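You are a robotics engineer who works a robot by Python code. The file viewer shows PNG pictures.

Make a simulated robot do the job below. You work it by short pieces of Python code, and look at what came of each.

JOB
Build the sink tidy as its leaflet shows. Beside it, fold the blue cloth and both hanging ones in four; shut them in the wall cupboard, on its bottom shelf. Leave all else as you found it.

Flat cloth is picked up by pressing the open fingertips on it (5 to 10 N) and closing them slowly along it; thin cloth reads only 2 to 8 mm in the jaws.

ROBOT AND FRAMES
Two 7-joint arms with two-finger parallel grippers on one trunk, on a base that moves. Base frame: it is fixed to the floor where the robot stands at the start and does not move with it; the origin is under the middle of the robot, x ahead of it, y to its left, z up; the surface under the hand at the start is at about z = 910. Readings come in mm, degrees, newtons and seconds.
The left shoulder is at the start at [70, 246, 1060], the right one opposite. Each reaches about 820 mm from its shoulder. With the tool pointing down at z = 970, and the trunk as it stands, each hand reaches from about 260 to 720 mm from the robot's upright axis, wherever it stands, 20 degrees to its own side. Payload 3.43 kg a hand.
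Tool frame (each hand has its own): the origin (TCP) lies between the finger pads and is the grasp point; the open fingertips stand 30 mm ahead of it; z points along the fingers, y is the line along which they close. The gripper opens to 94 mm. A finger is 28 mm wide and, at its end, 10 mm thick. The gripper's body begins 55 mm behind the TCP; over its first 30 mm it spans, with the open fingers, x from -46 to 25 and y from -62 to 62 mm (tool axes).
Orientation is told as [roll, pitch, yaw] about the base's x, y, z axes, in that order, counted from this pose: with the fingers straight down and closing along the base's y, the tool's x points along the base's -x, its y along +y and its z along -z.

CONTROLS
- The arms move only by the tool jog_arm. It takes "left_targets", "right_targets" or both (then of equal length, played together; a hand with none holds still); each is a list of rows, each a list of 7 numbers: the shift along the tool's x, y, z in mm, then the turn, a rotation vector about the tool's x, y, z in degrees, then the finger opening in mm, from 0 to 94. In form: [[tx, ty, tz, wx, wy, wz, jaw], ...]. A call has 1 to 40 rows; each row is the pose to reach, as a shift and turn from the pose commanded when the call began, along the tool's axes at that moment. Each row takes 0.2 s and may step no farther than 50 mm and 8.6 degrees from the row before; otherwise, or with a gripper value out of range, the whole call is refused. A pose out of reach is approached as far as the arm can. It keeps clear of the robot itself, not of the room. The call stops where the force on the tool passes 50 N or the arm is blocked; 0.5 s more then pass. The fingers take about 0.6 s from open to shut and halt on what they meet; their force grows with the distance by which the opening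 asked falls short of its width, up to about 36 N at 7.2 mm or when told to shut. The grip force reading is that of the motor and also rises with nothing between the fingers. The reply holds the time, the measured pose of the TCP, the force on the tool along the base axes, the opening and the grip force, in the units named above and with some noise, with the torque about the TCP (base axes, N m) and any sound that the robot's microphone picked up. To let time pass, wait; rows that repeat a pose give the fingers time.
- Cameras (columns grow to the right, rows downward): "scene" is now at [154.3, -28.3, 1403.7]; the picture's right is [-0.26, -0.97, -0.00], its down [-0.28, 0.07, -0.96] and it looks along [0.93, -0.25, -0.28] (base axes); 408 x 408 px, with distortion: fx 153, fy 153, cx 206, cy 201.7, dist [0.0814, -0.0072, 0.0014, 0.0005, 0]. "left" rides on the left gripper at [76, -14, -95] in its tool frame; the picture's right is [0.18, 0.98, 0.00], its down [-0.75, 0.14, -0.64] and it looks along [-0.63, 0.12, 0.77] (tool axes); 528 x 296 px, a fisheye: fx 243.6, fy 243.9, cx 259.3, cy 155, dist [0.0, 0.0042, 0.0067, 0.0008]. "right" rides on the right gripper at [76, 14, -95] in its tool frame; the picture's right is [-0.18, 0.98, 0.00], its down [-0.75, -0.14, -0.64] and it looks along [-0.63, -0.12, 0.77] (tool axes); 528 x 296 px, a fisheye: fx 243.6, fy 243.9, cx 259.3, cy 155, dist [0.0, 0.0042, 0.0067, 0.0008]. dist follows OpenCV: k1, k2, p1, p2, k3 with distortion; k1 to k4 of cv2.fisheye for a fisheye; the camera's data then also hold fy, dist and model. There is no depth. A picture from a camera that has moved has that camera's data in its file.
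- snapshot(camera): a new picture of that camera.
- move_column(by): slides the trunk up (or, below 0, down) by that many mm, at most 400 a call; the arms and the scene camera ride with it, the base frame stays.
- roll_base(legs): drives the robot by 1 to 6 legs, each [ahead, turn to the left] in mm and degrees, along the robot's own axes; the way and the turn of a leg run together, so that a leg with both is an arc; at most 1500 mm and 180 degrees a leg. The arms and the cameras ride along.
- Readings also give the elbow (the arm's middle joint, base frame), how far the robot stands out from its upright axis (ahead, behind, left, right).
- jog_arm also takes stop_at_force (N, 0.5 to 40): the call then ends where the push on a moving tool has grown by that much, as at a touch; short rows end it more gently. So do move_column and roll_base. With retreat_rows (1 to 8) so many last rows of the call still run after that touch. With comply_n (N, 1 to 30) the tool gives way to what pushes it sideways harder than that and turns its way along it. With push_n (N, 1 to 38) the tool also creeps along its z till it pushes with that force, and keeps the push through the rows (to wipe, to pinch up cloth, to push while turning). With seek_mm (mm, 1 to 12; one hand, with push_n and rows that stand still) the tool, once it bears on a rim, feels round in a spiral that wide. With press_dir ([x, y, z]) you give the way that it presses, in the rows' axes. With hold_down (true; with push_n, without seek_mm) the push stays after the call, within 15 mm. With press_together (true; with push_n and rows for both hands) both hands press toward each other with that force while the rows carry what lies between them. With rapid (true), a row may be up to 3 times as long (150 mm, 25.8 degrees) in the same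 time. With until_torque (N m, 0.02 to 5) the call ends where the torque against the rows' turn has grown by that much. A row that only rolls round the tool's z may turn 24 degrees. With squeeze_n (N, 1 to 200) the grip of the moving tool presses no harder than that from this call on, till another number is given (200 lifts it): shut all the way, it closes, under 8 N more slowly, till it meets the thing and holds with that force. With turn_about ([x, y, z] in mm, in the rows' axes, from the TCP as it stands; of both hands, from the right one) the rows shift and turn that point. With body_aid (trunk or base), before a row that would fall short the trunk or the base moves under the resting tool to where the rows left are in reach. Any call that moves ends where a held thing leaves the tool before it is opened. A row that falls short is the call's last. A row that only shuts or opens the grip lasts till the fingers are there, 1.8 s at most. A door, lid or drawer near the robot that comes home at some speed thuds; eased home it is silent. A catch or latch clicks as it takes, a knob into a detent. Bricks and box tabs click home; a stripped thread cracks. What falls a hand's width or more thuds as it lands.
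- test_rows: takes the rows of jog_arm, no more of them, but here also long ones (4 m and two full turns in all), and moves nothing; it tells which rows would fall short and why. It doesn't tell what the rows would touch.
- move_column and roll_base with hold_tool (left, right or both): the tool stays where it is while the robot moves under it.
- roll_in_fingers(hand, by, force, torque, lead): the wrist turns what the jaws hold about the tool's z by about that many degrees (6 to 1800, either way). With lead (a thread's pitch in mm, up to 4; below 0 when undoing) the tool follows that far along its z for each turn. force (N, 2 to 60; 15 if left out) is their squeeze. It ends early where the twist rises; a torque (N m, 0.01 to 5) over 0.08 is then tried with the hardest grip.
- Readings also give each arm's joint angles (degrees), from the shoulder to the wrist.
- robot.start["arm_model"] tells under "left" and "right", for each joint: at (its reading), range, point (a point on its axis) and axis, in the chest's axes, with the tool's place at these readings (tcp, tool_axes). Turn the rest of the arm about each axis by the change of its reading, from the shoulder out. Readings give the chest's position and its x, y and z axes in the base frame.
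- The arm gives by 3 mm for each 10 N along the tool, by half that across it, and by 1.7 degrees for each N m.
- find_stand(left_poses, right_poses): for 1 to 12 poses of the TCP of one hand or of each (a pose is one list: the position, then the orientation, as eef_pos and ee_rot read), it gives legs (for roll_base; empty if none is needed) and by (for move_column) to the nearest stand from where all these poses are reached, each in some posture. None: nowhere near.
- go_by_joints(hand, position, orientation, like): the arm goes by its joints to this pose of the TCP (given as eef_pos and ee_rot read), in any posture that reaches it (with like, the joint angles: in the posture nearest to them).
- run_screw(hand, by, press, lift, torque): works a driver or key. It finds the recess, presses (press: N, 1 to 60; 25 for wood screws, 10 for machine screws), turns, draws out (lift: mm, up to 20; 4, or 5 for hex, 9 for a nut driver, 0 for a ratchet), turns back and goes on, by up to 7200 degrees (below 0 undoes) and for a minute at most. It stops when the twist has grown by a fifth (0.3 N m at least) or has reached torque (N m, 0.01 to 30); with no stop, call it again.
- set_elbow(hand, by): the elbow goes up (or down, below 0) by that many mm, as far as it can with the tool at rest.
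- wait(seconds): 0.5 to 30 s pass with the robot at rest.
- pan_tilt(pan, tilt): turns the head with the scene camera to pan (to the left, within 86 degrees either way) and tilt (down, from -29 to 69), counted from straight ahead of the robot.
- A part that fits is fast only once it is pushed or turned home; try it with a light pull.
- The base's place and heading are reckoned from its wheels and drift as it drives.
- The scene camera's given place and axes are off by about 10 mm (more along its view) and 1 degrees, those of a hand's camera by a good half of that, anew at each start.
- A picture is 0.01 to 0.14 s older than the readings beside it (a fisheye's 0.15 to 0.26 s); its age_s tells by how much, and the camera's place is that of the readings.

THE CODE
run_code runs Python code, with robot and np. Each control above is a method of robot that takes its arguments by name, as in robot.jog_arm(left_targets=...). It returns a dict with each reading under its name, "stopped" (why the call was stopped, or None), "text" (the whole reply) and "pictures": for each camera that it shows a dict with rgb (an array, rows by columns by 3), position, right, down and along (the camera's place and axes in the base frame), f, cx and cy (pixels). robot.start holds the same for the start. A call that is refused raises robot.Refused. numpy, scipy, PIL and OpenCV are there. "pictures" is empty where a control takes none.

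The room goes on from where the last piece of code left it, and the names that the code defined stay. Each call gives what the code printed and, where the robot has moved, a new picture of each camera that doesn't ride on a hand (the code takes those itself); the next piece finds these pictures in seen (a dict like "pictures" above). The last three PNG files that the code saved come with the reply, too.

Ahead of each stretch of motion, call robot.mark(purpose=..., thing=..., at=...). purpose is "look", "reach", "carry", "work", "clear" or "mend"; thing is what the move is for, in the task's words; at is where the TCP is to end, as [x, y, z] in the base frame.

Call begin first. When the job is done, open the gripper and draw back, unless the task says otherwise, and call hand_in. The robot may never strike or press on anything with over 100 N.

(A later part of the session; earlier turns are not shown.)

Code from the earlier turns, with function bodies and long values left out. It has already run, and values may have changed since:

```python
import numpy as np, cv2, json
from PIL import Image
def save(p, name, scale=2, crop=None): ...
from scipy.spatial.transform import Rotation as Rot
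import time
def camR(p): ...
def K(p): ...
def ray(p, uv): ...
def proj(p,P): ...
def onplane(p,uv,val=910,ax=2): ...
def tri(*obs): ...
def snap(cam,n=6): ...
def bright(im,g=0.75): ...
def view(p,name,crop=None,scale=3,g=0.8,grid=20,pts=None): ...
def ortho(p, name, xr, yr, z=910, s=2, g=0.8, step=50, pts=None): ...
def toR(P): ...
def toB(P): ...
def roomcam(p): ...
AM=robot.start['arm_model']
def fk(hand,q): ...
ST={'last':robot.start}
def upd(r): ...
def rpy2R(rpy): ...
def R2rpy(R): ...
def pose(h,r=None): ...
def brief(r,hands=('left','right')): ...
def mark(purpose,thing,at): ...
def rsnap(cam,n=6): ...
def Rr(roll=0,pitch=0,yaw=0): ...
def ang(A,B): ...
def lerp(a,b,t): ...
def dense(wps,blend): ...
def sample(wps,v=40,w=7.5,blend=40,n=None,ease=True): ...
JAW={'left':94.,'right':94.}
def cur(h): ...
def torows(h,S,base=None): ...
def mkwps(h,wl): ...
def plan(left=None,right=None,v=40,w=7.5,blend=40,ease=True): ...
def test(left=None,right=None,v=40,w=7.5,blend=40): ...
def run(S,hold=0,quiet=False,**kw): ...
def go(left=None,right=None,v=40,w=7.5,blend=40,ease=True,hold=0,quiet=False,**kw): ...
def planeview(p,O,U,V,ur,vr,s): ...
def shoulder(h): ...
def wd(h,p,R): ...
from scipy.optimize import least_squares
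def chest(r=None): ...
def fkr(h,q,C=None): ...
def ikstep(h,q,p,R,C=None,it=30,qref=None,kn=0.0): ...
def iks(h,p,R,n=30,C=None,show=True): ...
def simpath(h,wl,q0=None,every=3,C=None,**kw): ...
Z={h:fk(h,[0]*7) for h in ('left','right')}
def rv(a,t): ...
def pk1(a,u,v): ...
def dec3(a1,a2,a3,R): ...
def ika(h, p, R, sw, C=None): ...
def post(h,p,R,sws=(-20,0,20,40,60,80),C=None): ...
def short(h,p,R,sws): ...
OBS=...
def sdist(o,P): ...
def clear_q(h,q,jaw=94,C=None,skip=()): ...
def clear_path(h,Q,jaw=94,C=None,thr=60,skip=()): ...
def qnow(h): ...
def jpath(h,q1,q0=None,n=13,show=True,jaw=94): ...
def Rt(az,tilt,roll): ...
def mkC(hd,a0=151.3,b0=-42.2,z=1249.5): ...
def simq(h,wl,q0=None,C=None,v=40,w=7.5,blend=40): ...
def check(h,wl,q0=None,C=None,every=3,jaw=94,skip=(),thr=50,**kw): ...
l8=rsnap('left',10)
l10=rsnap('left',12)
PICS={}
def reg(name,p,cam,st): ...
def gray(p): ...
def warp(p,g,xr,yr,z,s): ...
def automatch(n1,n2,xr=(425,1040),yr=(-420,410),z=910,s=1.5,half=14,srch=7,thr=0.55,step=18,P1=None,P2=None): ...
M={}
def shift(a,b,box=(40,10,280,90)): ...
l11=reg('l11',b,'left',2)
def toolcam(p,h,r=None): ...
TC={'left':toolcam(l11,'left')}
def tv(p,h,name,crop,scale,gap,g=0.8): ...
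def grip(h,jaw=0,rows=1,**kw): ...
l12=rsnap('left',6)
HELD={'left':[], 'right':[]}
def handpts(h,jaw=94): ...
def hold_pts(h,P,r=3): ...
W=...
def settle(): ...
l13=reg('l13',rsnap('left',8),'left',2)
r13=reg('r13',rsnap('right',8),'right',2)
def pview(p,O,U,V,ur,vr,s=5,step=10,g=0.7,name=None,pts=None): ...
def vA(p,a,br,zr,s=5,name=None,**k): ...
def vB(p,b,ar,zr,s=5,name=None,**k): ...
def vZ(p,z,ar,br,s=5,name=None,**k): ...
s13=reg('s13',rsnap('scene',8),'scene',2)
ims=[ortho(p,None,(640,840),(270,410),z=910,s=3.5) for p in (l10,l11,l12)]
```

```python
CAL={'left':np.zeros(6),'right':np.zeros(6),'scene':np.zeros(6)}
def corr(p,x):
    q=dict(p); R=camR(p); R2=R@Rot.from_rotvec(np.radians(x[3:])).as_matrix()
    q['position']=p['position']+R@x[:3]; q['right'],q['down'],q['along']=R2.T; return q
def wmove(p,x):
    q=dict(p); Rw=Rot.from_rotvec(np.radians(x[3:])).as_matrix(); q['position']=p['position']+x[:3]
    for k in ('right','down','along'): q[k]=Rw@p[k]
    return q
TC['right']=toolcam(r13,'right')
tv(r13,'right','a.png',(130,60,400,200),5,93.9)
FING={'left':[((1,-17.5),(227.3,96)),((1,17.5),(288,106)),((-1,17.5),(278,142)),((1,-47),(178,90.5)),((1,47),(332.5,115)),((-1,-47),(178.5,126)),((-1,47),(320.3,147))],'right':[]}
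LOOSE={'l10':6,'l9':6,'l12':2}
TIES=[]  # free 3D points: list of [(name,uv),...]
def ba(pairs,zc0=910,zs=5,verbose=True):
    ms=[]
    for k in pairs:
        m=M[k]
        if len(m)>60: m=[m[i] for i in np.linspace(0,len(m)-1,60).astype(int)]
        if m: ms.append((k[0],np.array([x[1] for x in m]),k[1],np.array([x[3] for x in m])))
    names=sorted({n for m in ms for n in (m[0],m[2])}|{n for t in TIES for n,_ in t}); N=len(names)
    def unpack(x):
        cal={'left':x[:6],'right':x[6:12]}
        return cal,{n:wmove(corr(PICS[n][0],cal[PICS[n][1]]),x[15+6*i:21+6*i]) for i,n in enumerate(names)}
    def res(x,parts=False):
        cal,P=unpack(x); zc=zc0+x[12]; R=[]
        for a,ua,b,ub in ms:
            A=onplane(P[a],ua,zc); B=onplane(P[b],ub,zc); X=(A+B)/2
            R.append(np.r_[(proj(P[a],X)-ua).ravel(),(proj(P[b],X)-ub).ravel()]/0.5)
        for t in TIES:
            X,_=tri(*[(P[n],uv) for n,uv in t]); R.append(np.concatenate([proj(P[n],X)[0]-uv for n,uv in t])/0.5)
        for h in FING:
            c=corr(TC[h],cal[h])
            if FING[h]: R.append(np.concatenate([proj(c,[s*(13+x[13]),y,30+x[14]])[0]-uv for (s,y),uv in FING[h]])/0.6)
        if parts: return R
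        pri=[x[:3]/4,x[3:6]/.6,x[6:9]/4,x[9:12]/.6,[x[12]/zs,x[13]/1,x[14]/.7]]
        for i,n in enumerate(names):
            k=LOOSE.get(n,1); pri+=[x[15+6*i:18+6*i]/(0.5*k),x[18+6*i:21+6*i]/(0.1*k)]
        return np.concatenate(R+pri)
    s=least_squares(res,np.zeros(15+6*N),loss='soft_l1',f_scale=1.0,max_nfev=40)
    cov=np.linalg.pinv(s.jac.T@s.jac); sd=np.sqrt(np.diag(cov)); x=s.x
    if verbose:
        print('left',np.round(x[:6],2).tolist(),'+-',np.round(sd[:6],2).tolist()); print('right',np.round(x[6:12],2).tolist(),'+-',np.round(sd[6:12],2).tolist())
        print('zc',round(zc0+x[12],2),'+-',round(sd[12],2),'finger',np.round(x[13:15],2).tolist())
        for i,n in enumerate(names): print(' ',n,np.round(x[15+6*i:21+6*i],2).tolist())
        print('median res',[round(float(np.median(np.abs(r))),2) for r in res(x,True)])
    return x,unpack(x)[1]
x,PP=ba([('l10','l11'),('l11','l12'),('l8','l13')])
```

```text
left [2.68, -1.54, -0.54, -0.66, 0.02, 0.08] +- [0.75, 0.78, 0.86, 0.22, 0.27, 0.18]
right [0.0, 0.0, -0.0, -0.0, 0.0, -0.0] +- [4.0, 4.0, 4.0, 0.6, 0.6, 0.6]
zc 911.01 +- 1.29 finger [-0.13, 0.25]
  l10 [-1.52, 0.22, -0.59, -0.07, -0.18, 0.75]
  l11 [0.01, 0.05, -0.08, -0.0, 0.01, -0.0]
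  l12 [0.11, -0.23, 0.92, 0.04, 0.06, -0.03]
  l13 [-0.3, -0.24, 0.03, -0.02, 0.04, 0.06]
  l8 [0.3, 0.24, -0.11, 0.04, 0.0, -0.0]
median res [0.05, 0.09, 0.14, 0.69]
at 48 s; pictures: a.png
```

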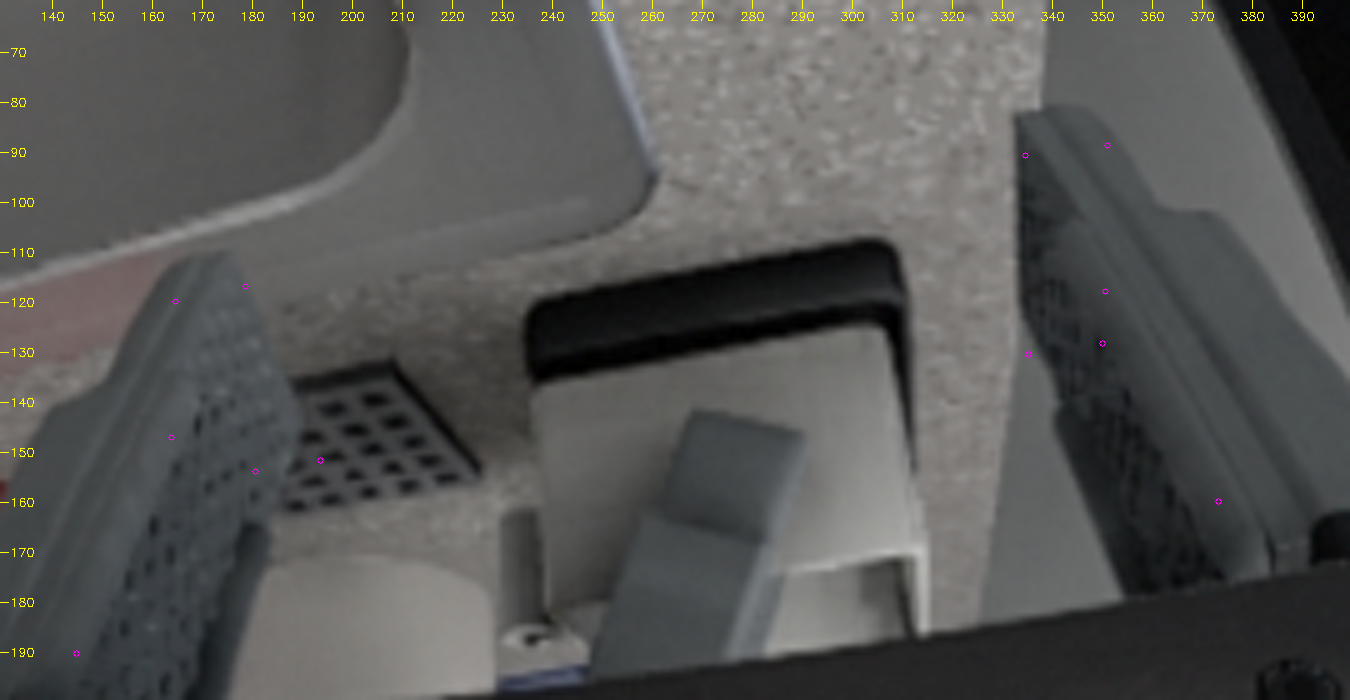

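```python
FING['right']=[((1,-47),(175.5,110)),((-1,-47),(190,143.8)),((1,47),(332.5,82)),((-1,47),(333.5,122))]
x,PP=ba([('l10','l11'),('l11','l12'),('l8','l13')],verbose=False)
CAL['left']=x[:6]; CAL['right']=x[6:12]
def C_(n): return corr(PICS[n][0],CAL[PICS[n][1]])
for a,b in [('l13','r13'),('l8','r13'),('l8','r8'),('l8','l13')]:
    M[a,b]=m=automatch(a,b,xr=(425,700),yr=(-420,-100),half=10,srch=5,step=7,thr=0.5,P1=C_(a),P2=C_(b),z=911)
    print(a,b,len(m), (np.median([x[5] for x in m],0),np.std([x[5] for x in m],0),np.mean([x[4] for x in m],0),round(float(np.mean([x[6] for x in m])),2)) if m else '')
    M[a,b]=[x for x in m if not(x[4][0]>505 and x[4][1]<-305) and not (595<x[4][0]<690 and -290<x[4][1]<-190)]
    print(len(M[a,b]))
x,PP=ba([('l10','l11'),('l11','l12'),('l8','l13'),('l13','r13'),('l8','r13'),('l8','r8')])
CAL['left']=x[:6]; CAL['right']=x[6:12]
vB(C_('r13'),-299,(440,590),(895,1010),7,'a.png')
vA(C_('l13'),552,(-320,-110),(895,1010),6,'b.png')
vZ(C_('l8'),926,(440,580),(-320,-110),6,'c.png',g=0.5)
```

```text
l13 r13 113 (array([ 0.7, -2. ,  0. ]), array([0.2, 0.3, 0. ]), array([ 474.8, -361.9,  911. ]), 0.9)
111
l8 r13 117 (array([ 2. , -0.6,  0. ]), array([1. , 0.8, 0. ]), array([ 514.8, -316. ,  911. ]), 0.76)
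113
l8 r8 177 (array([ 1.5, -1.5,  0. ]), array([0.8, 0.8, 0. ]), array([ 541.6, -276.1,  911. ]), 0.71)
169
l8 l13 85 (array([1.1, 1.2, 0. ]), array([0.7, 0.5, 0. ]), array([ 479.1, -358. ,  911. ]), 0.8)
80
left [2.3, -1.14, -1.25, -0.54, 0.16, 0.17] +- [0.53, 0.63, 0.78, 0.15, 0.17, 0.15]
right [1.02, 5.54, 2.17, 0.31, 0.25, 0.13] +- [0.53, 0.61, 0.76, 0.13, 0.17, 0.14]
zc 909.86 +- 0.75 finger [0.17, -0.06]
  l10 [-1.27, -0.35, -0.02, -0.07, -0.16, 0.82]
  l11 [0.06, 0.05, -0.06, -0.0, 0.01, -0.0]
  l12 [-0.09, -0.17, 0.43, 0.03, 0.03, -0.04]
  l13 [0.37, -0.23, 0.01, -0.04, -0.02, 0.03]
  l8 [0.05, 0.08, -0.37, 0.02, 0.01, 0.02]
  r13 [-0.58, -0.17, 0.13, -0.01, 0.0, 0.02]
  r8 [0.04, 0.35, 0.13, 0.03, 0.02, 0.02]
median res [0.05, 0.08, 0.07, 0.05, 0.09, 0.1, 0.81, 0.16]
at 48 s; pictures: a.png, b.png, c.png
```

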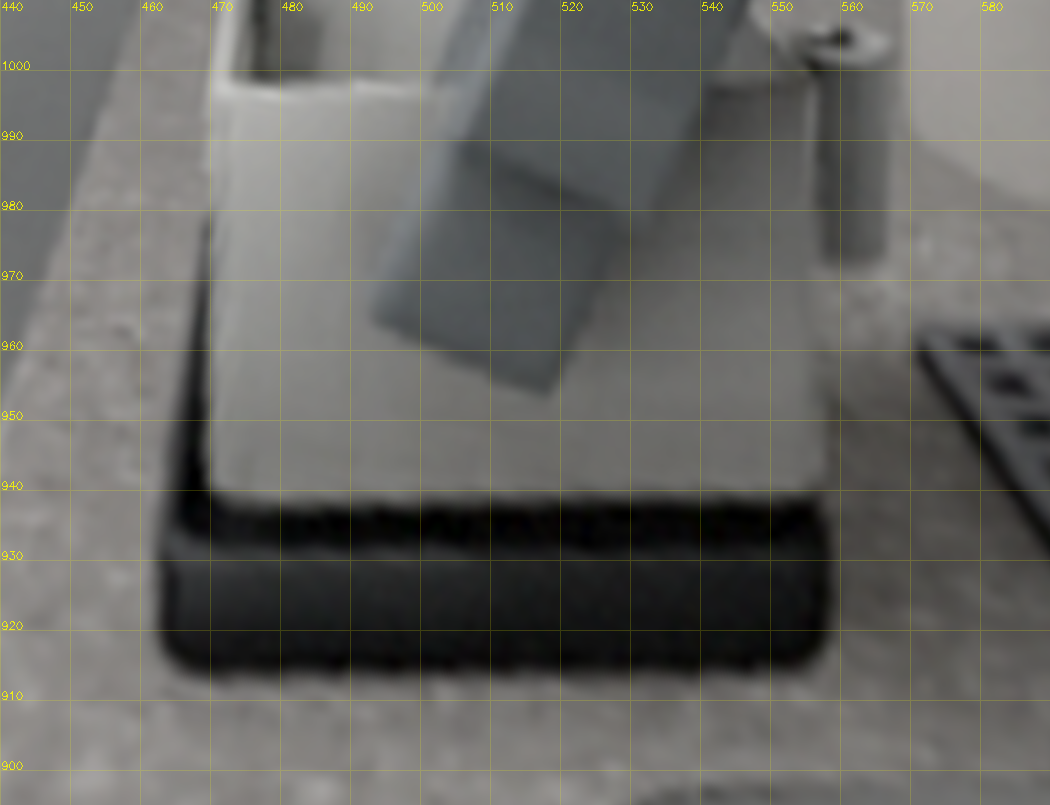

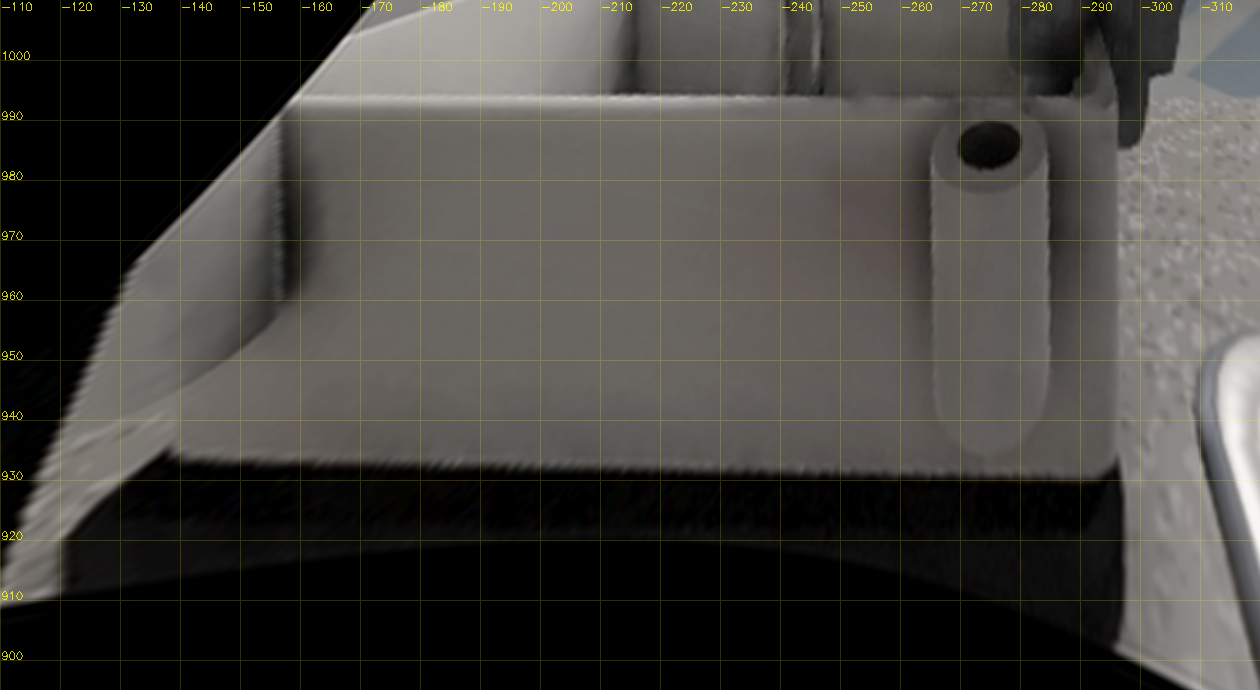

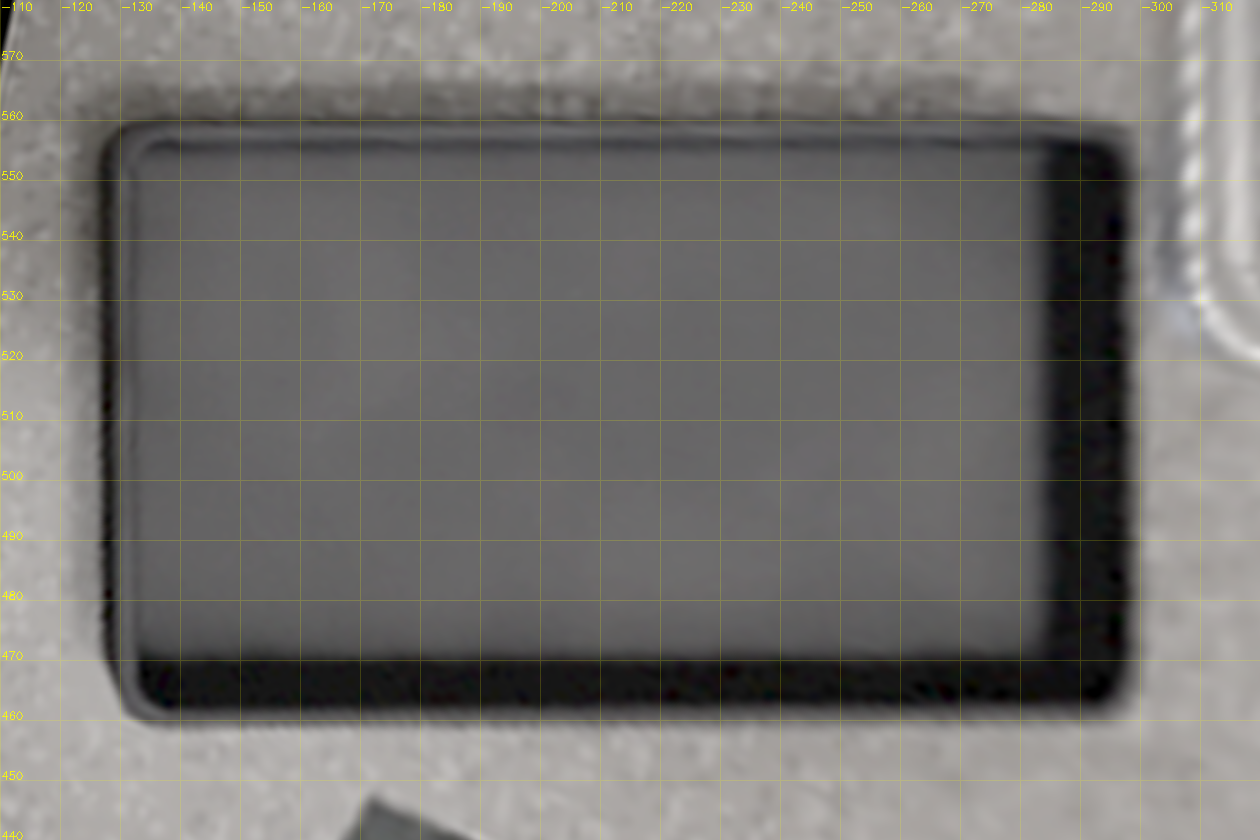

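```python
Rg=Rt(179.9,25,0)
mark('carry','sink tidy body',[514,-292,966])
go(left=[([514,-291.9,987],Rg)],quiet=True)
r=go(left=[([514,-291.9,961],Rg)],v=8,ease=False,stop_at_force=4)
settle()
l14=reg('l14',rsnap('left',6),'left',2); r14=reg('r14',rsnap('right',6),'right',2); s14=reg('s14',rsnap('scene',8),'scene',2)
brief(ST['last'],('left',))
vB(C_('r14'),-295,(440,590),(895,1010),7,'a.png'); view(s14,'c.png',(235,245,325,325),10,grid=10)
```

```text
t 50.1 stopped: stopped in row 4 (left hand): the force on the tool changed by as much as was asked; the commanded pose now lies on the row's line, as far along as the tool got
  left p [ 514.5 -292.   968. ] rpy [ -0.1 -25.  180. ] F [-0.  -0.3  0.1] T [-0.06, -0.11, 0.01] gap 6.9 gf 35.9 elb [ 568.1  -16.5 1331. ] q [111.   1.  44.  81. 137.  67.  54.]
  >> left joints allow a turn about the tool's z of: [230.0, -130.0]
  >> stopped in row 4 (left hand): the force on the tool changed by as much as was asked; the commanded pose now lies on the row's line, as far along as the tool got
  base [146.8 -40.2] hd -30.3 chest z 1248.7
   left off by [ 0.5 -0.1  7. ]
t 50.6 stopped: None
  left p [ 514.3 -292.   968.2] rpy [ -0.2 -25.  180. ] F [0.1 0.1 0.2] T [-0.08, -0.08, 0.04] gap 6.9 gf 36.1 elb [ 568.1  -16.5 1331. ] q [111.   1.  44.  81. 137.  67.  54.]
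  base [146.8 -40.2] hd -30.3 chest z 1248.8
at 51 s; pictures: scene, a.png, c.png
```

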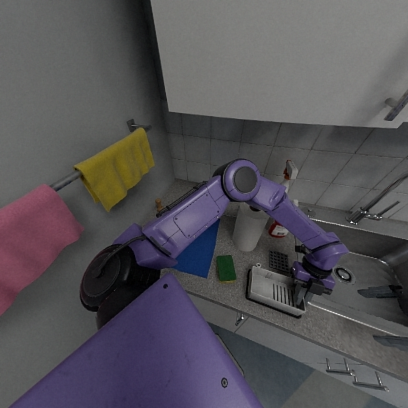

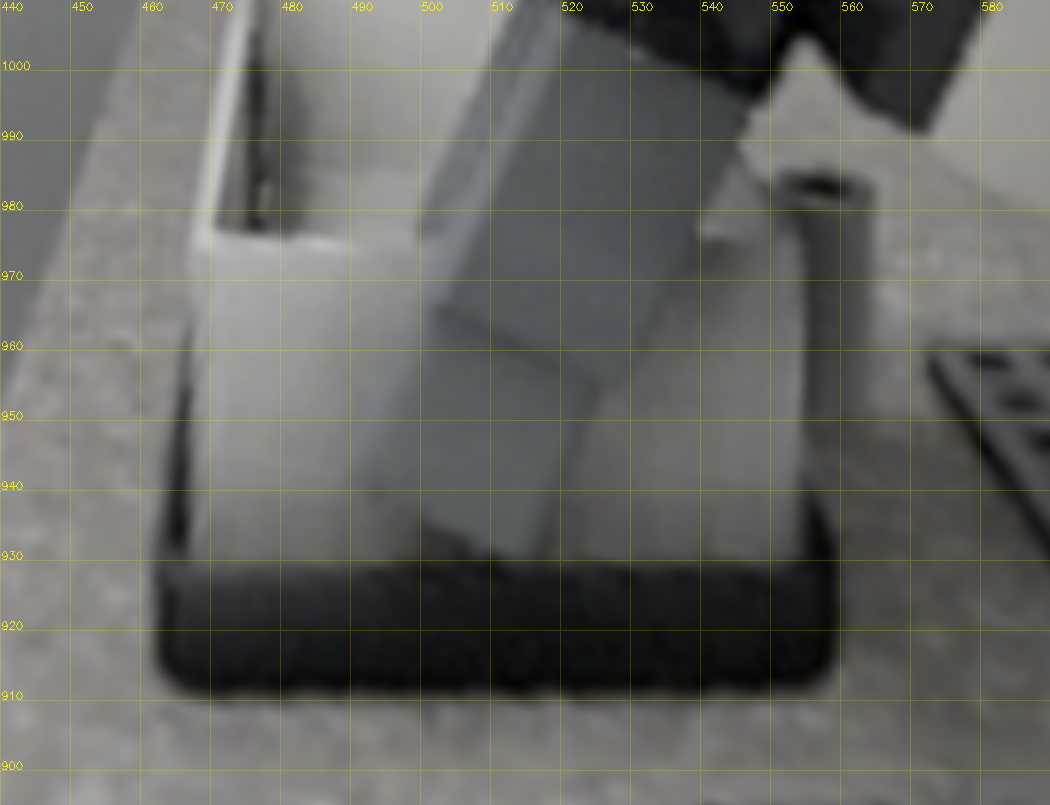

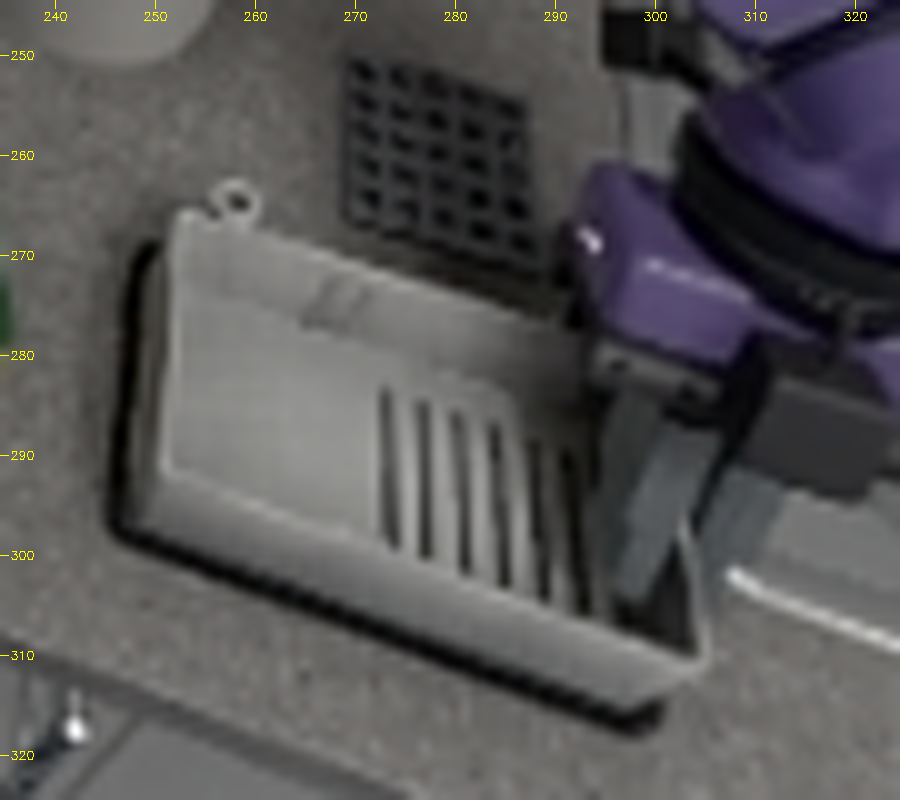

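```python
HELD['left']=[]
mark('clear','sink tidy body',[525,-225,1035])
grip('left',26,1,quiet=True)
W=[([528,-292,1018],Rt(180,22,0),30),([522,-222,1035],Rt(180,0,0),92)]
q=check('left',W,every=30,jaw=90)
go(left=W,blend=25)
settle()
l15=reg('l15',rsnap('left',12),'left',2); r15=reg('r15',rsnap('right',8),'right',2); s15=reg('s15',rsnap('scene',8),'scene',2)
view(l15,'a.png',None,2.6)
vZ(C_('l15'),973,(450,585),(-310,-115),7,'b.png',g=1.0)
```

```text
5 [ 522. -222. 1035.] [140, 1, 39, 111, 129, 50, 78] elb [ 507.   23. 1454.] 
  clear: {'counter': (46, 'finger', 0)}
t 52.9 stopped: None
  left p [ 522.2 -222.  1034.5] rpy [   0.    -0.1 -179.9] F [0.1 0.  0.1] T [0.01, 0.01, 0.0] gap 91.8 gf 0.1 elb [ 507.5   22.7 1454. ] q [140.   1.  38. 111. 129.  50.  78.]
  >> left joints allow a turn about the tool's z of: [260.0, -110.0]
  base [146.8 -40.2] hd -30.3 chest z 1249.1
at 53 s; pictures: scene, a.png, b.png
```

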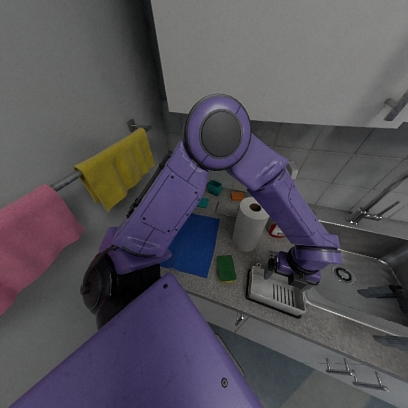

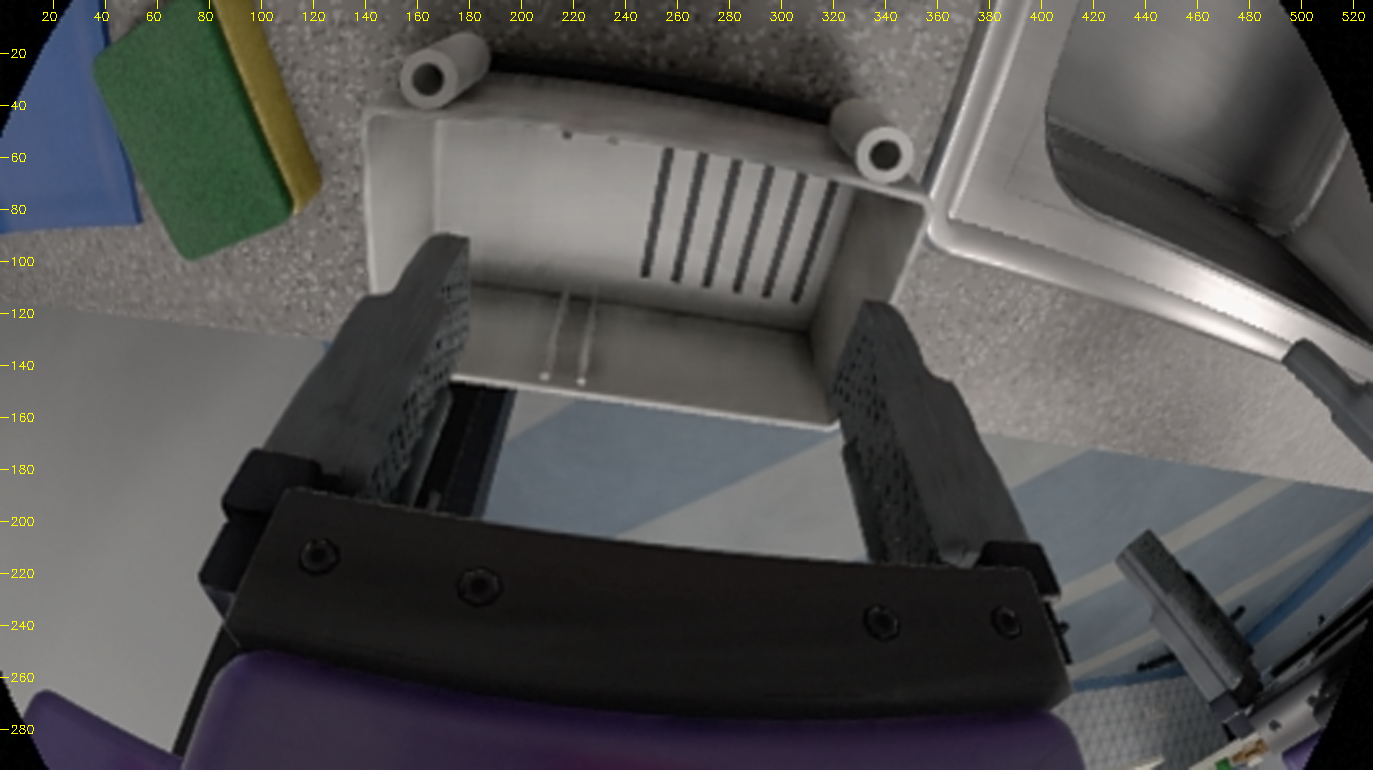

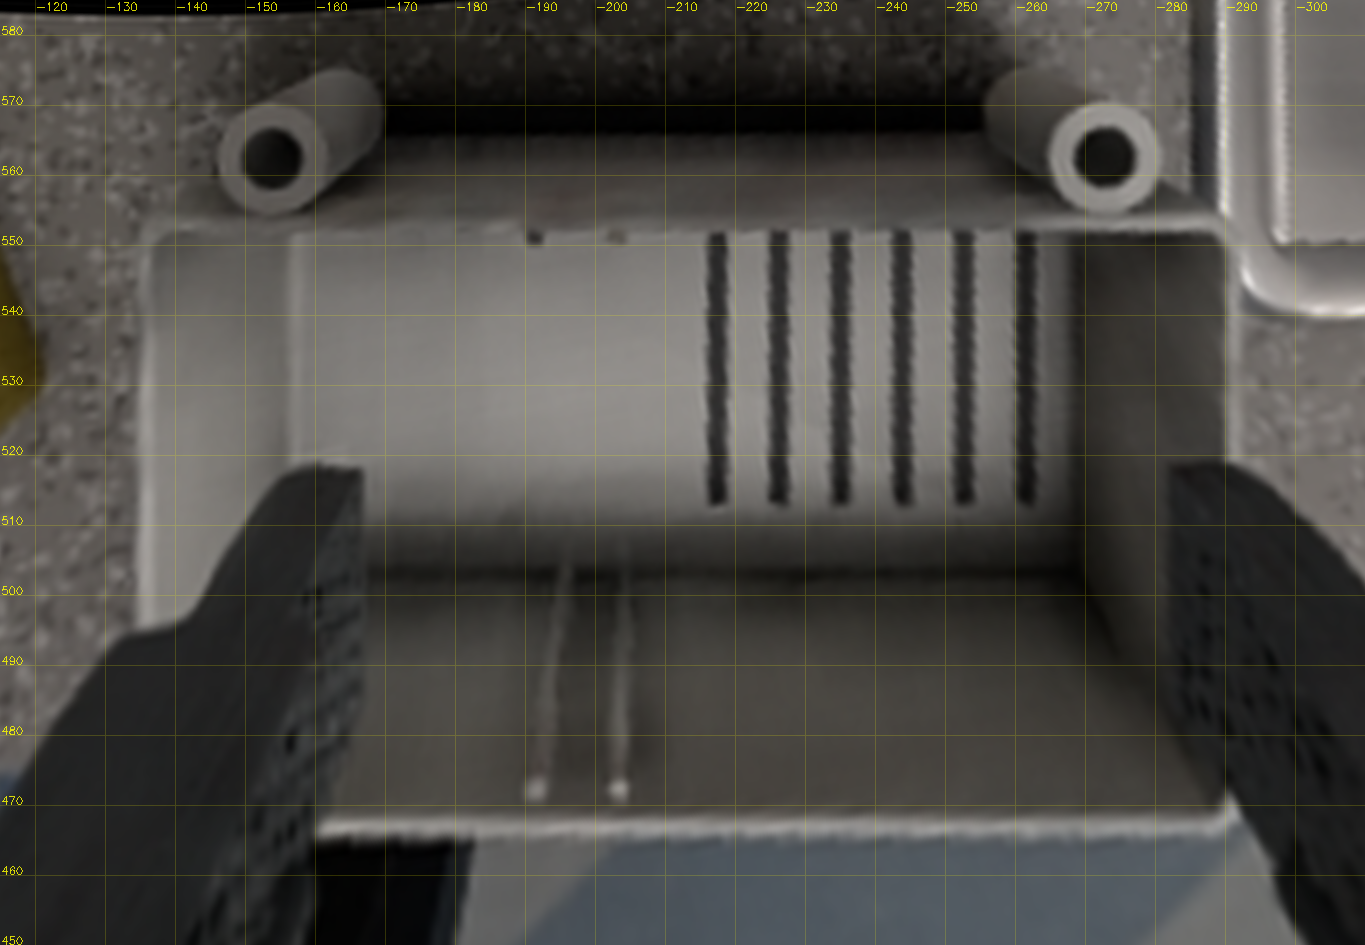

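```python
OBS['tidy']=('box',[461,-297,900],[571,-129,975])
W=[([490,-90,1045],Rt(0,-2,195),None),([560,70,1040],Rt(0,0,185),None),([700,150,1030],Rt(3,25,180),None),([825,172,1010],Rt(3,45,180),94)]
q=check('left',W,every=2,jaw=92,blend=70)
test(left=W,blend=70)
W2=[([830,172,941],Rt(3,45,180)),([815,172,1000],Rt(3,40,180)),([650,130,1050],Rt(0,5,170)),([500,10,1065],Rt(140,15,0)),([480,-130,1075],Rt(105,35,0)),([510,-224,1060],Rt(90,45,0)),([510,-224,1006],Rt(90,45,0))]
q2=check('left',W2,q0=q,every=2,jaw=84,blend=60,skip=('counter',))
```

```text
1 [ 508. -165. 1039.] [147, 7, 35, 123, 130, 45, 85] elb [ 499.   60. 1477.] 
  3 [ 501.  -90. 1043.] [156, 14, 28, 137, 129, 40, 89] elb [ 485.  116. 1498.] 
  5 [ 522.  -17. 1043.] [162, 23, 14, 142, 123, 42, 78] elb [ 485.  173. 1496.] ERR 0.05
  7 [ 557.   49. 1040.] [165, 83, 9, 142, 61, 99, 60] elb [ 514.  365. 1281.] ERR 0.09
  9 [ 613.  100. 1036.] [137, 109, 41, 142, 31, 119, 33] elb [ 448.  397. 1180.] ERR 0.04
  11 [ 680.  136. 1031.] [134, 116, 44, 139, 21, 109, 26] elb [ 418.  402. 1159.] 
  13 [ 751.  159. 1022.] [138, 117, 38, 130, 15, 93, 28] elb [ 419.  398. 1149.] 
  15 [ 814.  170. 1012.] [145, 114, 29, 121, 11, 78, 35] elb [ 437.  391. 1147.] 
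  16 [ 825.  172. 1010.] [146, 114, 27, 119, 10, 75, 37] elb [ 441.  389. 1147.] 
  clear: {'leftwall': (-50, 'upper', 11), 'yellow': (-77, 'upper', 7), 'pink': (-75, 'upper', 10), 'rail': (-19, 'upper', 7), 'roll': (27, 'cam', 2), 'tidy': (30, 'finger', 0)}
17 rows: left hand would fall short: row 6, 7, 8, 9, 10, 11 (row 6: joint 4 at its end (1 is at the shoulder); short by 19.0 mm and 1.0 degrees; another posture of the arm reaches the last pose; with body_aid the robot looks for a place from which the rows are in reach)
  1 [825. 172. 961.] [150, 114, 17, 114, 9, 70, 42] elb [ 444.  385. 1140.] 
  3 [ 776.  162. 1011.] [139, 112, 36, 124, 22, 87, 27] elb [ 438.  397. 1165.] 
  5 [ 712.  146. 1031.] [134, 111, 45, 130, 30, 105, 16] elb [ 437.  401. 1176.] 
  7 [ 647.  121. 1048.] [132, 107, 50, 136, 37, 119, 10] elb [ 448.  400. 1192.] 
  9 [ 584.   78. 1057.] [134, 97, 46, 141, 48, 120, 13] elb [ 487.  385. 1226.] 
  11 [ 528.   29. 1062.] [134, 76, 45, 143, 70, 107, 22] elb [ 543.  336. 1297.] 
  13 [ 498.  -21. 1067.] [127, 54, 53, 136, 85, 101, 22] elb [ 587.  246. 1348.] 
  15 [ 488.  -71. 1071.] [122, 36, 58, 125, 91, 104, 12] elb [ 602.  155. 1366.] 
  17 [ 486. -125. 1072.] [119, 19, 59, 110, 93, 112, -4] elb [ 590.   68. 1372.] 
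  19 [ 500. -192. 1064.] [117, -1, 55, 89, 91, 123, -28] elb [ 549.  -24. 1364.] 
  21 [ 510. -224. 1018.] [110, -12, 49, 74, 88, 126, -38] elb [ 525.  -71. 1324.] 
  22 [ 510. -224. 1006.] [108, -13, 48, 73, 88, 125, -37] elb [ 526.  -73. 1316.] 
  clear: {'leftwall': (-49, 'upper', 6), 'yellow': (-78, 'upper', 10), 'pink': (-74, 'upper', 6), 'rail': (-31, 'upper', 11), 'roll': (19, 'cam', 12), 'tidy': (1, 'finger', 22)}
at 53 s; pictures: scene
```

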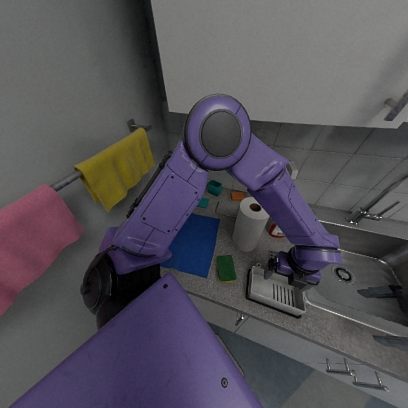

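```python
import os; print(os.cpu_count())
def rv(a,t):
    x,y,z=a; c=np.cos(t); s=np.sin(t); k=1-c
    return np.array([[c+x*x*k,x*y*k-z*s,x*z*k+y*s],[x*y*k+z*s,c+y*y*k,y*z*k-x*s],[x*z*k-y*s,y*z*k+x*s,c+z*z*k]])
# batched model
def brv(a,t):
    a=np.broadcast_to(a,t.shape+(3,)); c=np.cos(t)[...,None,None]; s=np.sin(t)[...,None,None]
    Kx=np.zeros(t.shape+(3,3)); Kx[...,0,1]=-a[...,2]; Kx[...,0,2]=a[...,1]; Kx[...,1,2]=-a[...,0]; Kx=Kx-np.swapaxes(Kx,-1,-2)
    return c*np.eye(3)+s*Kx+(1-c)*a[...,:,None]*a[...,None,:]
def bexp(v):
    t=np.linalg.norm(v,axis=-1); return brv(v/np.maximum(t,1e-12)[...,None],t)
def blog(R): return Rot.from_matrix(R.reshape(-1,3,3)).as_rotvec().reshape(R.shape[:-2]+(3,))
def bfk(h,Q,C):
    tcp0,Rt0,p0,a0=Z[h]; n=len(Q); R=np.tile(C[1],(n,1,1)); t=np.tile(C[0],(n,1)); pts=[]; axs=[]
    for i in range(7):
        pts.append(R@p0[i]+t); axs.append(R@a0[i]); Rn=R@brv(a0[i],np.radians(Q[:,i])); t=pts[-1]-Rn@p0[i]; R=Rn
    return R@tcp0+t,R@Rt0,np.stack(pts,1),np.stack(axs,1)
def bik(h,Q,P,R,C,it=3):
    lim=np.array(AM[h]['range'])
    for i in range(it):
        p,Rc,pts,axs=bfk(h,Q,C); e=np.c_[(P-p)/200,blog(R@np.swapaxes(Rc,1,2))]
        J=np.swapaxes(np.concatenate([np.cross(axs,p[:,None]-pts)/200,axs],2),1,2); Wt=np.ones(Q.shape)
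        for k in range(2):
            Jw=J*Wt[:,None]; dq=Wt*(np.swapaxes(Jw,1,2)@np.linalg.solve(Jw@np.swapaxes(Jw,1,2)+1e-3*np.eye(6),e[...,None]))[...,0]
            qn=Q+np.degrees(dq); Wt[(qn<lim[:,0])|(qn>lim[:,1])]=0
        Q=np.clip(Q+np.degrees(dq)*np.minimum(1,0.4/np.maximum(np.abs(dq).max(1,keepdims=True),1e-9)),lim[:,0],lim[:,1])
    return Q,np.linalg.norm(e,axis=1)
def bspheres(h,Q,C,jaw):
    p,R,pts,_=bfk(h,Q,C); L=handpts(h,jaw); T=np.array([l[:3] for l in L],float)
    X=[p[:,None]+T@np.swapaxes(R,1,2)]; r=[l[3] for l in L]; nm=[l[4] for l in L]
    t=np.linspace(0.3,1,4)[None,:,None]; X.append(pts[:,1:2]*(1-t)+pts[:,3:4]*t); r+=[58]*4; nm+=['upper']*4
    t=np.linspace(0,1,7)[None,:,None]; X.append(pts[:,3:4]*(1-t)+pts[:,5:6]*t); r+=list(56-10*t.ravel()); nm+=['fore']*7
    return np.concatenate(X,1),np.array(r),nm,pts
def route(h,goal,start=None,q0=None,C=None,via=None,jaw=60,margin=35,gens=40,pop=60,N=22,skip=(),rotdir=None,endcost=None,seed=0,jm=8,wrot=1.0):
    """smooth path: straight line plus low-order bends, tuned on the arm model"""
    C=C or chest(); q0=np.array(qnow(h) if q0 is None else q0,float); lim=np.array(AM[h]['range'])
    p0,R0_=start or (cur(h) if np.allclose(q0,qnow(h)) else fkr(h,q0,C)[:2]); p1,R1=np.array(goal[0],float),goal[1]
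    w=Rot.from_matrix(R1@R0_.T).as_rotvec()
    if rotdir=='long': w=w-2*np.pi*w/np.linalg.norm(w)
    def paths(X,s):
        B=np.stack([np.sin(np.pi*s*k)/k for k in (1,2,3)],1); X=X.reshape(-1,3,6); D=np.einsum('sk,nkd->nsd',B,X)
        return p0+s[None,:,None]*(p1-p0)+D[...,:3]*100, bexp(D[...,3:]*0.4)@(bexp(s[:,None]*w)@R0_)
    s=np.linspace(0,1,N+1); obs={k:o for k,o in OBS.items() if k not in skip}
    def ends(q):
        X,r,_,_=bspheres(h,q[None],C,jaw); return {k:(sdist(o,X[0])-r) for k,o in obs.items()}
    e0=ends(q0); L=handpts(h,jaw); Xg=p1+np.array([l[:3] for l in L],float)@R1.T
    e1={k:np.r_[sdist(o,Xg)-np.array([l[3] for l in L]),np.full(11,999)] for k,o in obs.items()}
    def cost(X,ret=False):
        P,R=paths(X,s); n=len(P); Q=np.tile(q0,(n,1)); c=np.zeros(n); Qs=[]
        dp=np.linalg.norm(np.diff(P,axis=1),axis=2); dr=np.degrees(np.linalg.norm(blog(R[:,1:]@np.swapaxes(R[:,:-1],2,3)),axis=2))
        c+=dp.sum(1)/100+wrot*dr.sum(1)/40+0.03*(X**2).sum(1)
        for i in range(1,N+1):
            Qn,e=bik(h,Q,P[:,i],R[:,i],C); c+=200*np.maximum(e-0.006,0)+(np.abs(Qn-Q)**2).sum(1)/3000; Q=Qn; Qs.append(Q)
            c+=(np.maximum(jm-np.minimum(Q-lim[:,0],lim[:,1]-Q),0)**2).sum(1)/150
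            Xs,r,_,pts=bspheres(h,Q,C,jaw)
            c+=np.maximum(np.abs(Q[:,1])-65,0)**2/500
            d0=np.linalg.norm(P[:,i]-p0,axis=1)[:,None]; d1=np.linalg.norm(P[:,i]-p1,axis=1)[:,None]
            for k,o in obs.items():
                m=np.minimum(margin,np.minimum(e0[k]+0.5*d0,e1[k]+0.5*d1))
                d=sdist(o,Xs.reshape(-1,3)).reshape(n,-1)-r; c+=(np.maximum(m-d,0).max(1)/10)**2
        if endcost: c+=endcost(Q,pts)
        return (c,np.stack(Qs,1)) if ret else c
    g=np.random.default_rng(seed); mu=np.zeros(18); Cv=np.eye(18)*0.6**2; best=(1e18,mu)
    if via is not None: mu[:3]=(np.array(via)-(p0+p1)/2)/100
    for it in range(gens):
        X=g.multivariate_normal(mu,Cv,pop); X[0]=mu; X[1]=best[1]; c=cost(X); o=np.argsort(c)
        if c[o[0]]<best[0]: best=(c[o[0]],X[o[0]].copy())
        El=X[o[:pop//5]]; d=El-mu; Cv=0.72*Cv+0.28*(d.T@d/len(d))+1e-5*np.eye(18); mu=El.mean(0)
    P,R=paths(best[1][None],np.linspace(0,1,25)); print('route cost',round(best[0],1))
    j0=JAW[h]; j1=goal[2] if len(goal)>2 else j0
    return [(P[0,i],R[0,i],j0+(j1-j0)*min(1,i/16)) for i in range(1,25)]
t0=time.time()
W=route('left',([822,172,1010],Rt(3,45,180),94),via=[560,30,1040],jaw=92)
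print(time.time()-t0)
q=check('left',W,every=2,jaw=92)
test(left=W)
```

```text
2
route cost 8.0
9.610910177230835
  1 [ 528. -170. 1061.] [148, 4, 36, 119, 128, 55, 77] elb [ 485.   51. 1484.] 
  3 [ 541.  -99. 1081.] [158, 7, 31, 128, 125, 59, 75] elb [ 460.   88. 1508.] 
  5 [ 567.  -29. 1076.] [163, 9, 21, 135, 119, 56, 73] elb [ 449.  113. 1516.] 
  7 [ 604.   33. 1054.] [163, 10, 7, 138, 111, 47, 73] elb [ 456.  119. 1514.] 
  9 [ 653.   84. 1028.] [158, 10, -6, 136, 102, 35, 78] elb [ 478.  114. 1502.] 
  11 [ 714.  124. 1009.] [151, 9, -17, 129, 91, 21, 92] elb [ 504.  100. 1483.] 
  13 [ 780.  152. 1007.] [149, 21, -21, 123, 46, 22, 125] elb [ 531.  156. 1464.] 
  15 [ 817.  169. 1010.] [155, 39, -23, 120, 18, 32, 128] elb [ 533.  245. 1434.] 
  16 [ 822.  172. 1010.] [156, 42, -24, 119, 14, 33, 128] elb [ 532.  259. 1426.] 
  clear: {'yellow': (41, 'fore', 16), 'roll': (34, 'cam', 5), 'tidy': (37, 'finger', 0)}
17 rows: every row is in reach
at 53 s; pictures: scene
```

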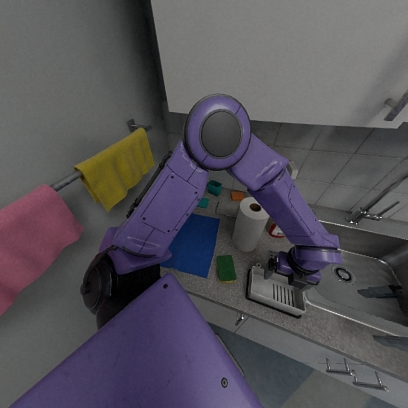

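```python
W=route('left',([822,172,1005],Rt(3,45,180),94),via=[560,30,1040],jaw=92,endcost=lambda Q,pts:np.maximum(pts[:,3,1]-190,0)**2/800,gens=50)
q=check('left',W,every=2,jaw=92)
q2=check('left',[([830,172,941],Rt(3,45,180))],q0=q,skip=('counter',))
test(left=W)
```

```text
route cost 8.7
  1 [ 514. -171. 1066.] [150, 4, 38, 120, 129, 53, 80] elb [ 481.   56. 1488.] 
  3 [ 531.  -96. 1079.] [159, 8, 31, 130, 126, 56, 78] elb [ 459.   95. 1509.] 
  5 [ 564.  -26. 1071.] [163, 8, 20, 136, 119, 54, 76] elb [ 448.  109. 1516.] 
  7 [ 607.   37. 1052.] [162, 4, 8, 138, 111, 47, 80] elb [ 447.   92. 1514.] 
  9 [ 659.   89. 1025.] [152, -7, -4, 137, 96, 32, 100] elb [ 457.   29. 1490.] 
  11 [ 722.  113. 1006.] [141, -10, -15, 133, 47, 28, 152] elb [ 489.   -1. 1454.] 
  13 [ 790.  150. 1005.] [144, 16, -23, 125, 10, 34, 159] elb [ 541.  121. 1455.] 
  15 [ 822.  172. 1005.] [147, 28, -26, 119, -2, 30, 160] elb [ 547.  187. 1443.] 
  clear: {'roll': (34, 'grip', 7), 'tidy': (40, 'finger', 0)}
  2 [829. 172. 949.] [136, 34, -20, 113, -5, 36, 159] elb [ 580.  192. 1397.] 
  3 [830. 172. 941.] [134, 35, -19, 112, -6, 36, 159] elb [ 584.  192. 1391.] 
  clear: {}
16 rows: every row is in reach
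at 53 s; pictures: scene
```

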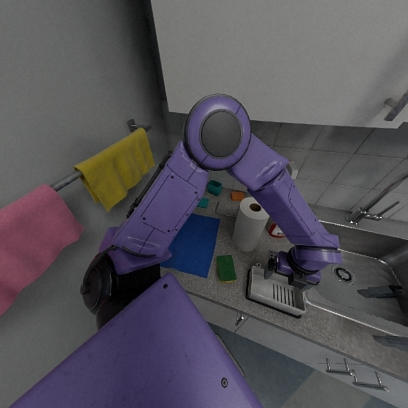

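```python
W=route('left',([822,172,1005],Rt(3,45,180),94),via=[560,30,1040],jaw=92,endcost=lambda Q,pts:np.maximum(pts[:,3,1]-225,0)**2/800,gens=50,jm=22)
q=check('left',W,every=2,jaw=92)
r=test(left=W)
if 'short' not in r['text']:
    mark('reach','divider',[830,172,941])
    go(left=W); settle()
    l16=reg('l16',rsnap('left',12),'left',2); view(l16,'a.png',None,2.6)
    vZ(C_('l16'),918,(790,1000),(90,260),6,'b.png',g=0.8)
```

```text
route cost 12.7
  1 [ 502. -194. 1054.] [142, 2, 40, 112, 133, 61, 77] elb [ 499.   30. 1465.] 
  3 [ 480. -151. 1078.] [145, 3, 39, 114, 136, 75, 76] elb [ 493.   43. 1475.] 
  5 [ 479.  -84. 1098.] [149, 9, 33, 119, 136, 87, 70] elb [ 497.   76. 1483.] 
  7 [ 509.  -13. 1101.] [152, 15, 22, 124, 130, 93, 62] elb [ 504.  116. 1486.] 
  9 [ 555.   48. 1091.] [154, 19, 10, 123, 122, 94, 54] elb [ 508.  141. 1483.] 
  11 [ 610.   99. 1074.] [153, 21, 0, 120, 115, 89, 50] elb [ 517.  154. 1477.] 
  13 [ 672.  139. 1051.] [150, 23, -6, 115, 108, 79, 54] elb [ 530.  157. 1465.] 
  15 [ 728.  159. 1026.] [146, 22, -9, 113, 99, 65, 69] elb [ 543.  145. 1453.] 
  17 [ 768.  164. 1008.] [141, 18, -11, 113, 87, 52, 91] elb [ 552.  119. 1443.] 
  19 [796. 164. 999.] [138, 14, -15, 115, 64, 41, 119] elb [ 555.   99. 1437.] 
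  21 [ 812.  166. 1000.] [142, 22, -19, 119, 32, 38, 138] elb [ 555.  142. 1440.] 
  23 [ 821.  171. 1004.] [150, 34, -23, 119, 10, 33, 142] elb [ 544.  215. 1437.] 
  24 [ 822.  172. 1005.] [152, 37, -24, 119, 7, 32, 142] elb [ 541.  229. 1434.] 
  clear: {'counter': (48, 'finger', 19), 'roll': (31, 'wrist', 9), 'tidy': (33, 'finger', 0)}
25 rows: every row is in reach
t 58.9 stopped: None
  left p [ 823.2  170.7 1004. ] rpy [   0.2   45.  -177.1] F [ 0.5  2.5 -0.5] T [-0.27, 0.01, -0.29] gap 91.8 gf 0.0 elb [ 539.3  238.3 1430. ] q [152.  39. -24. 119.   9.  32. 138.]
  >> left joints allow a turn about the tool's z of: [230.0, -70.0]
  base [146.8 -40.2] hd -30.3 chest z 1248.7
at 59 s; pictures: scene, a.png, b.png
```

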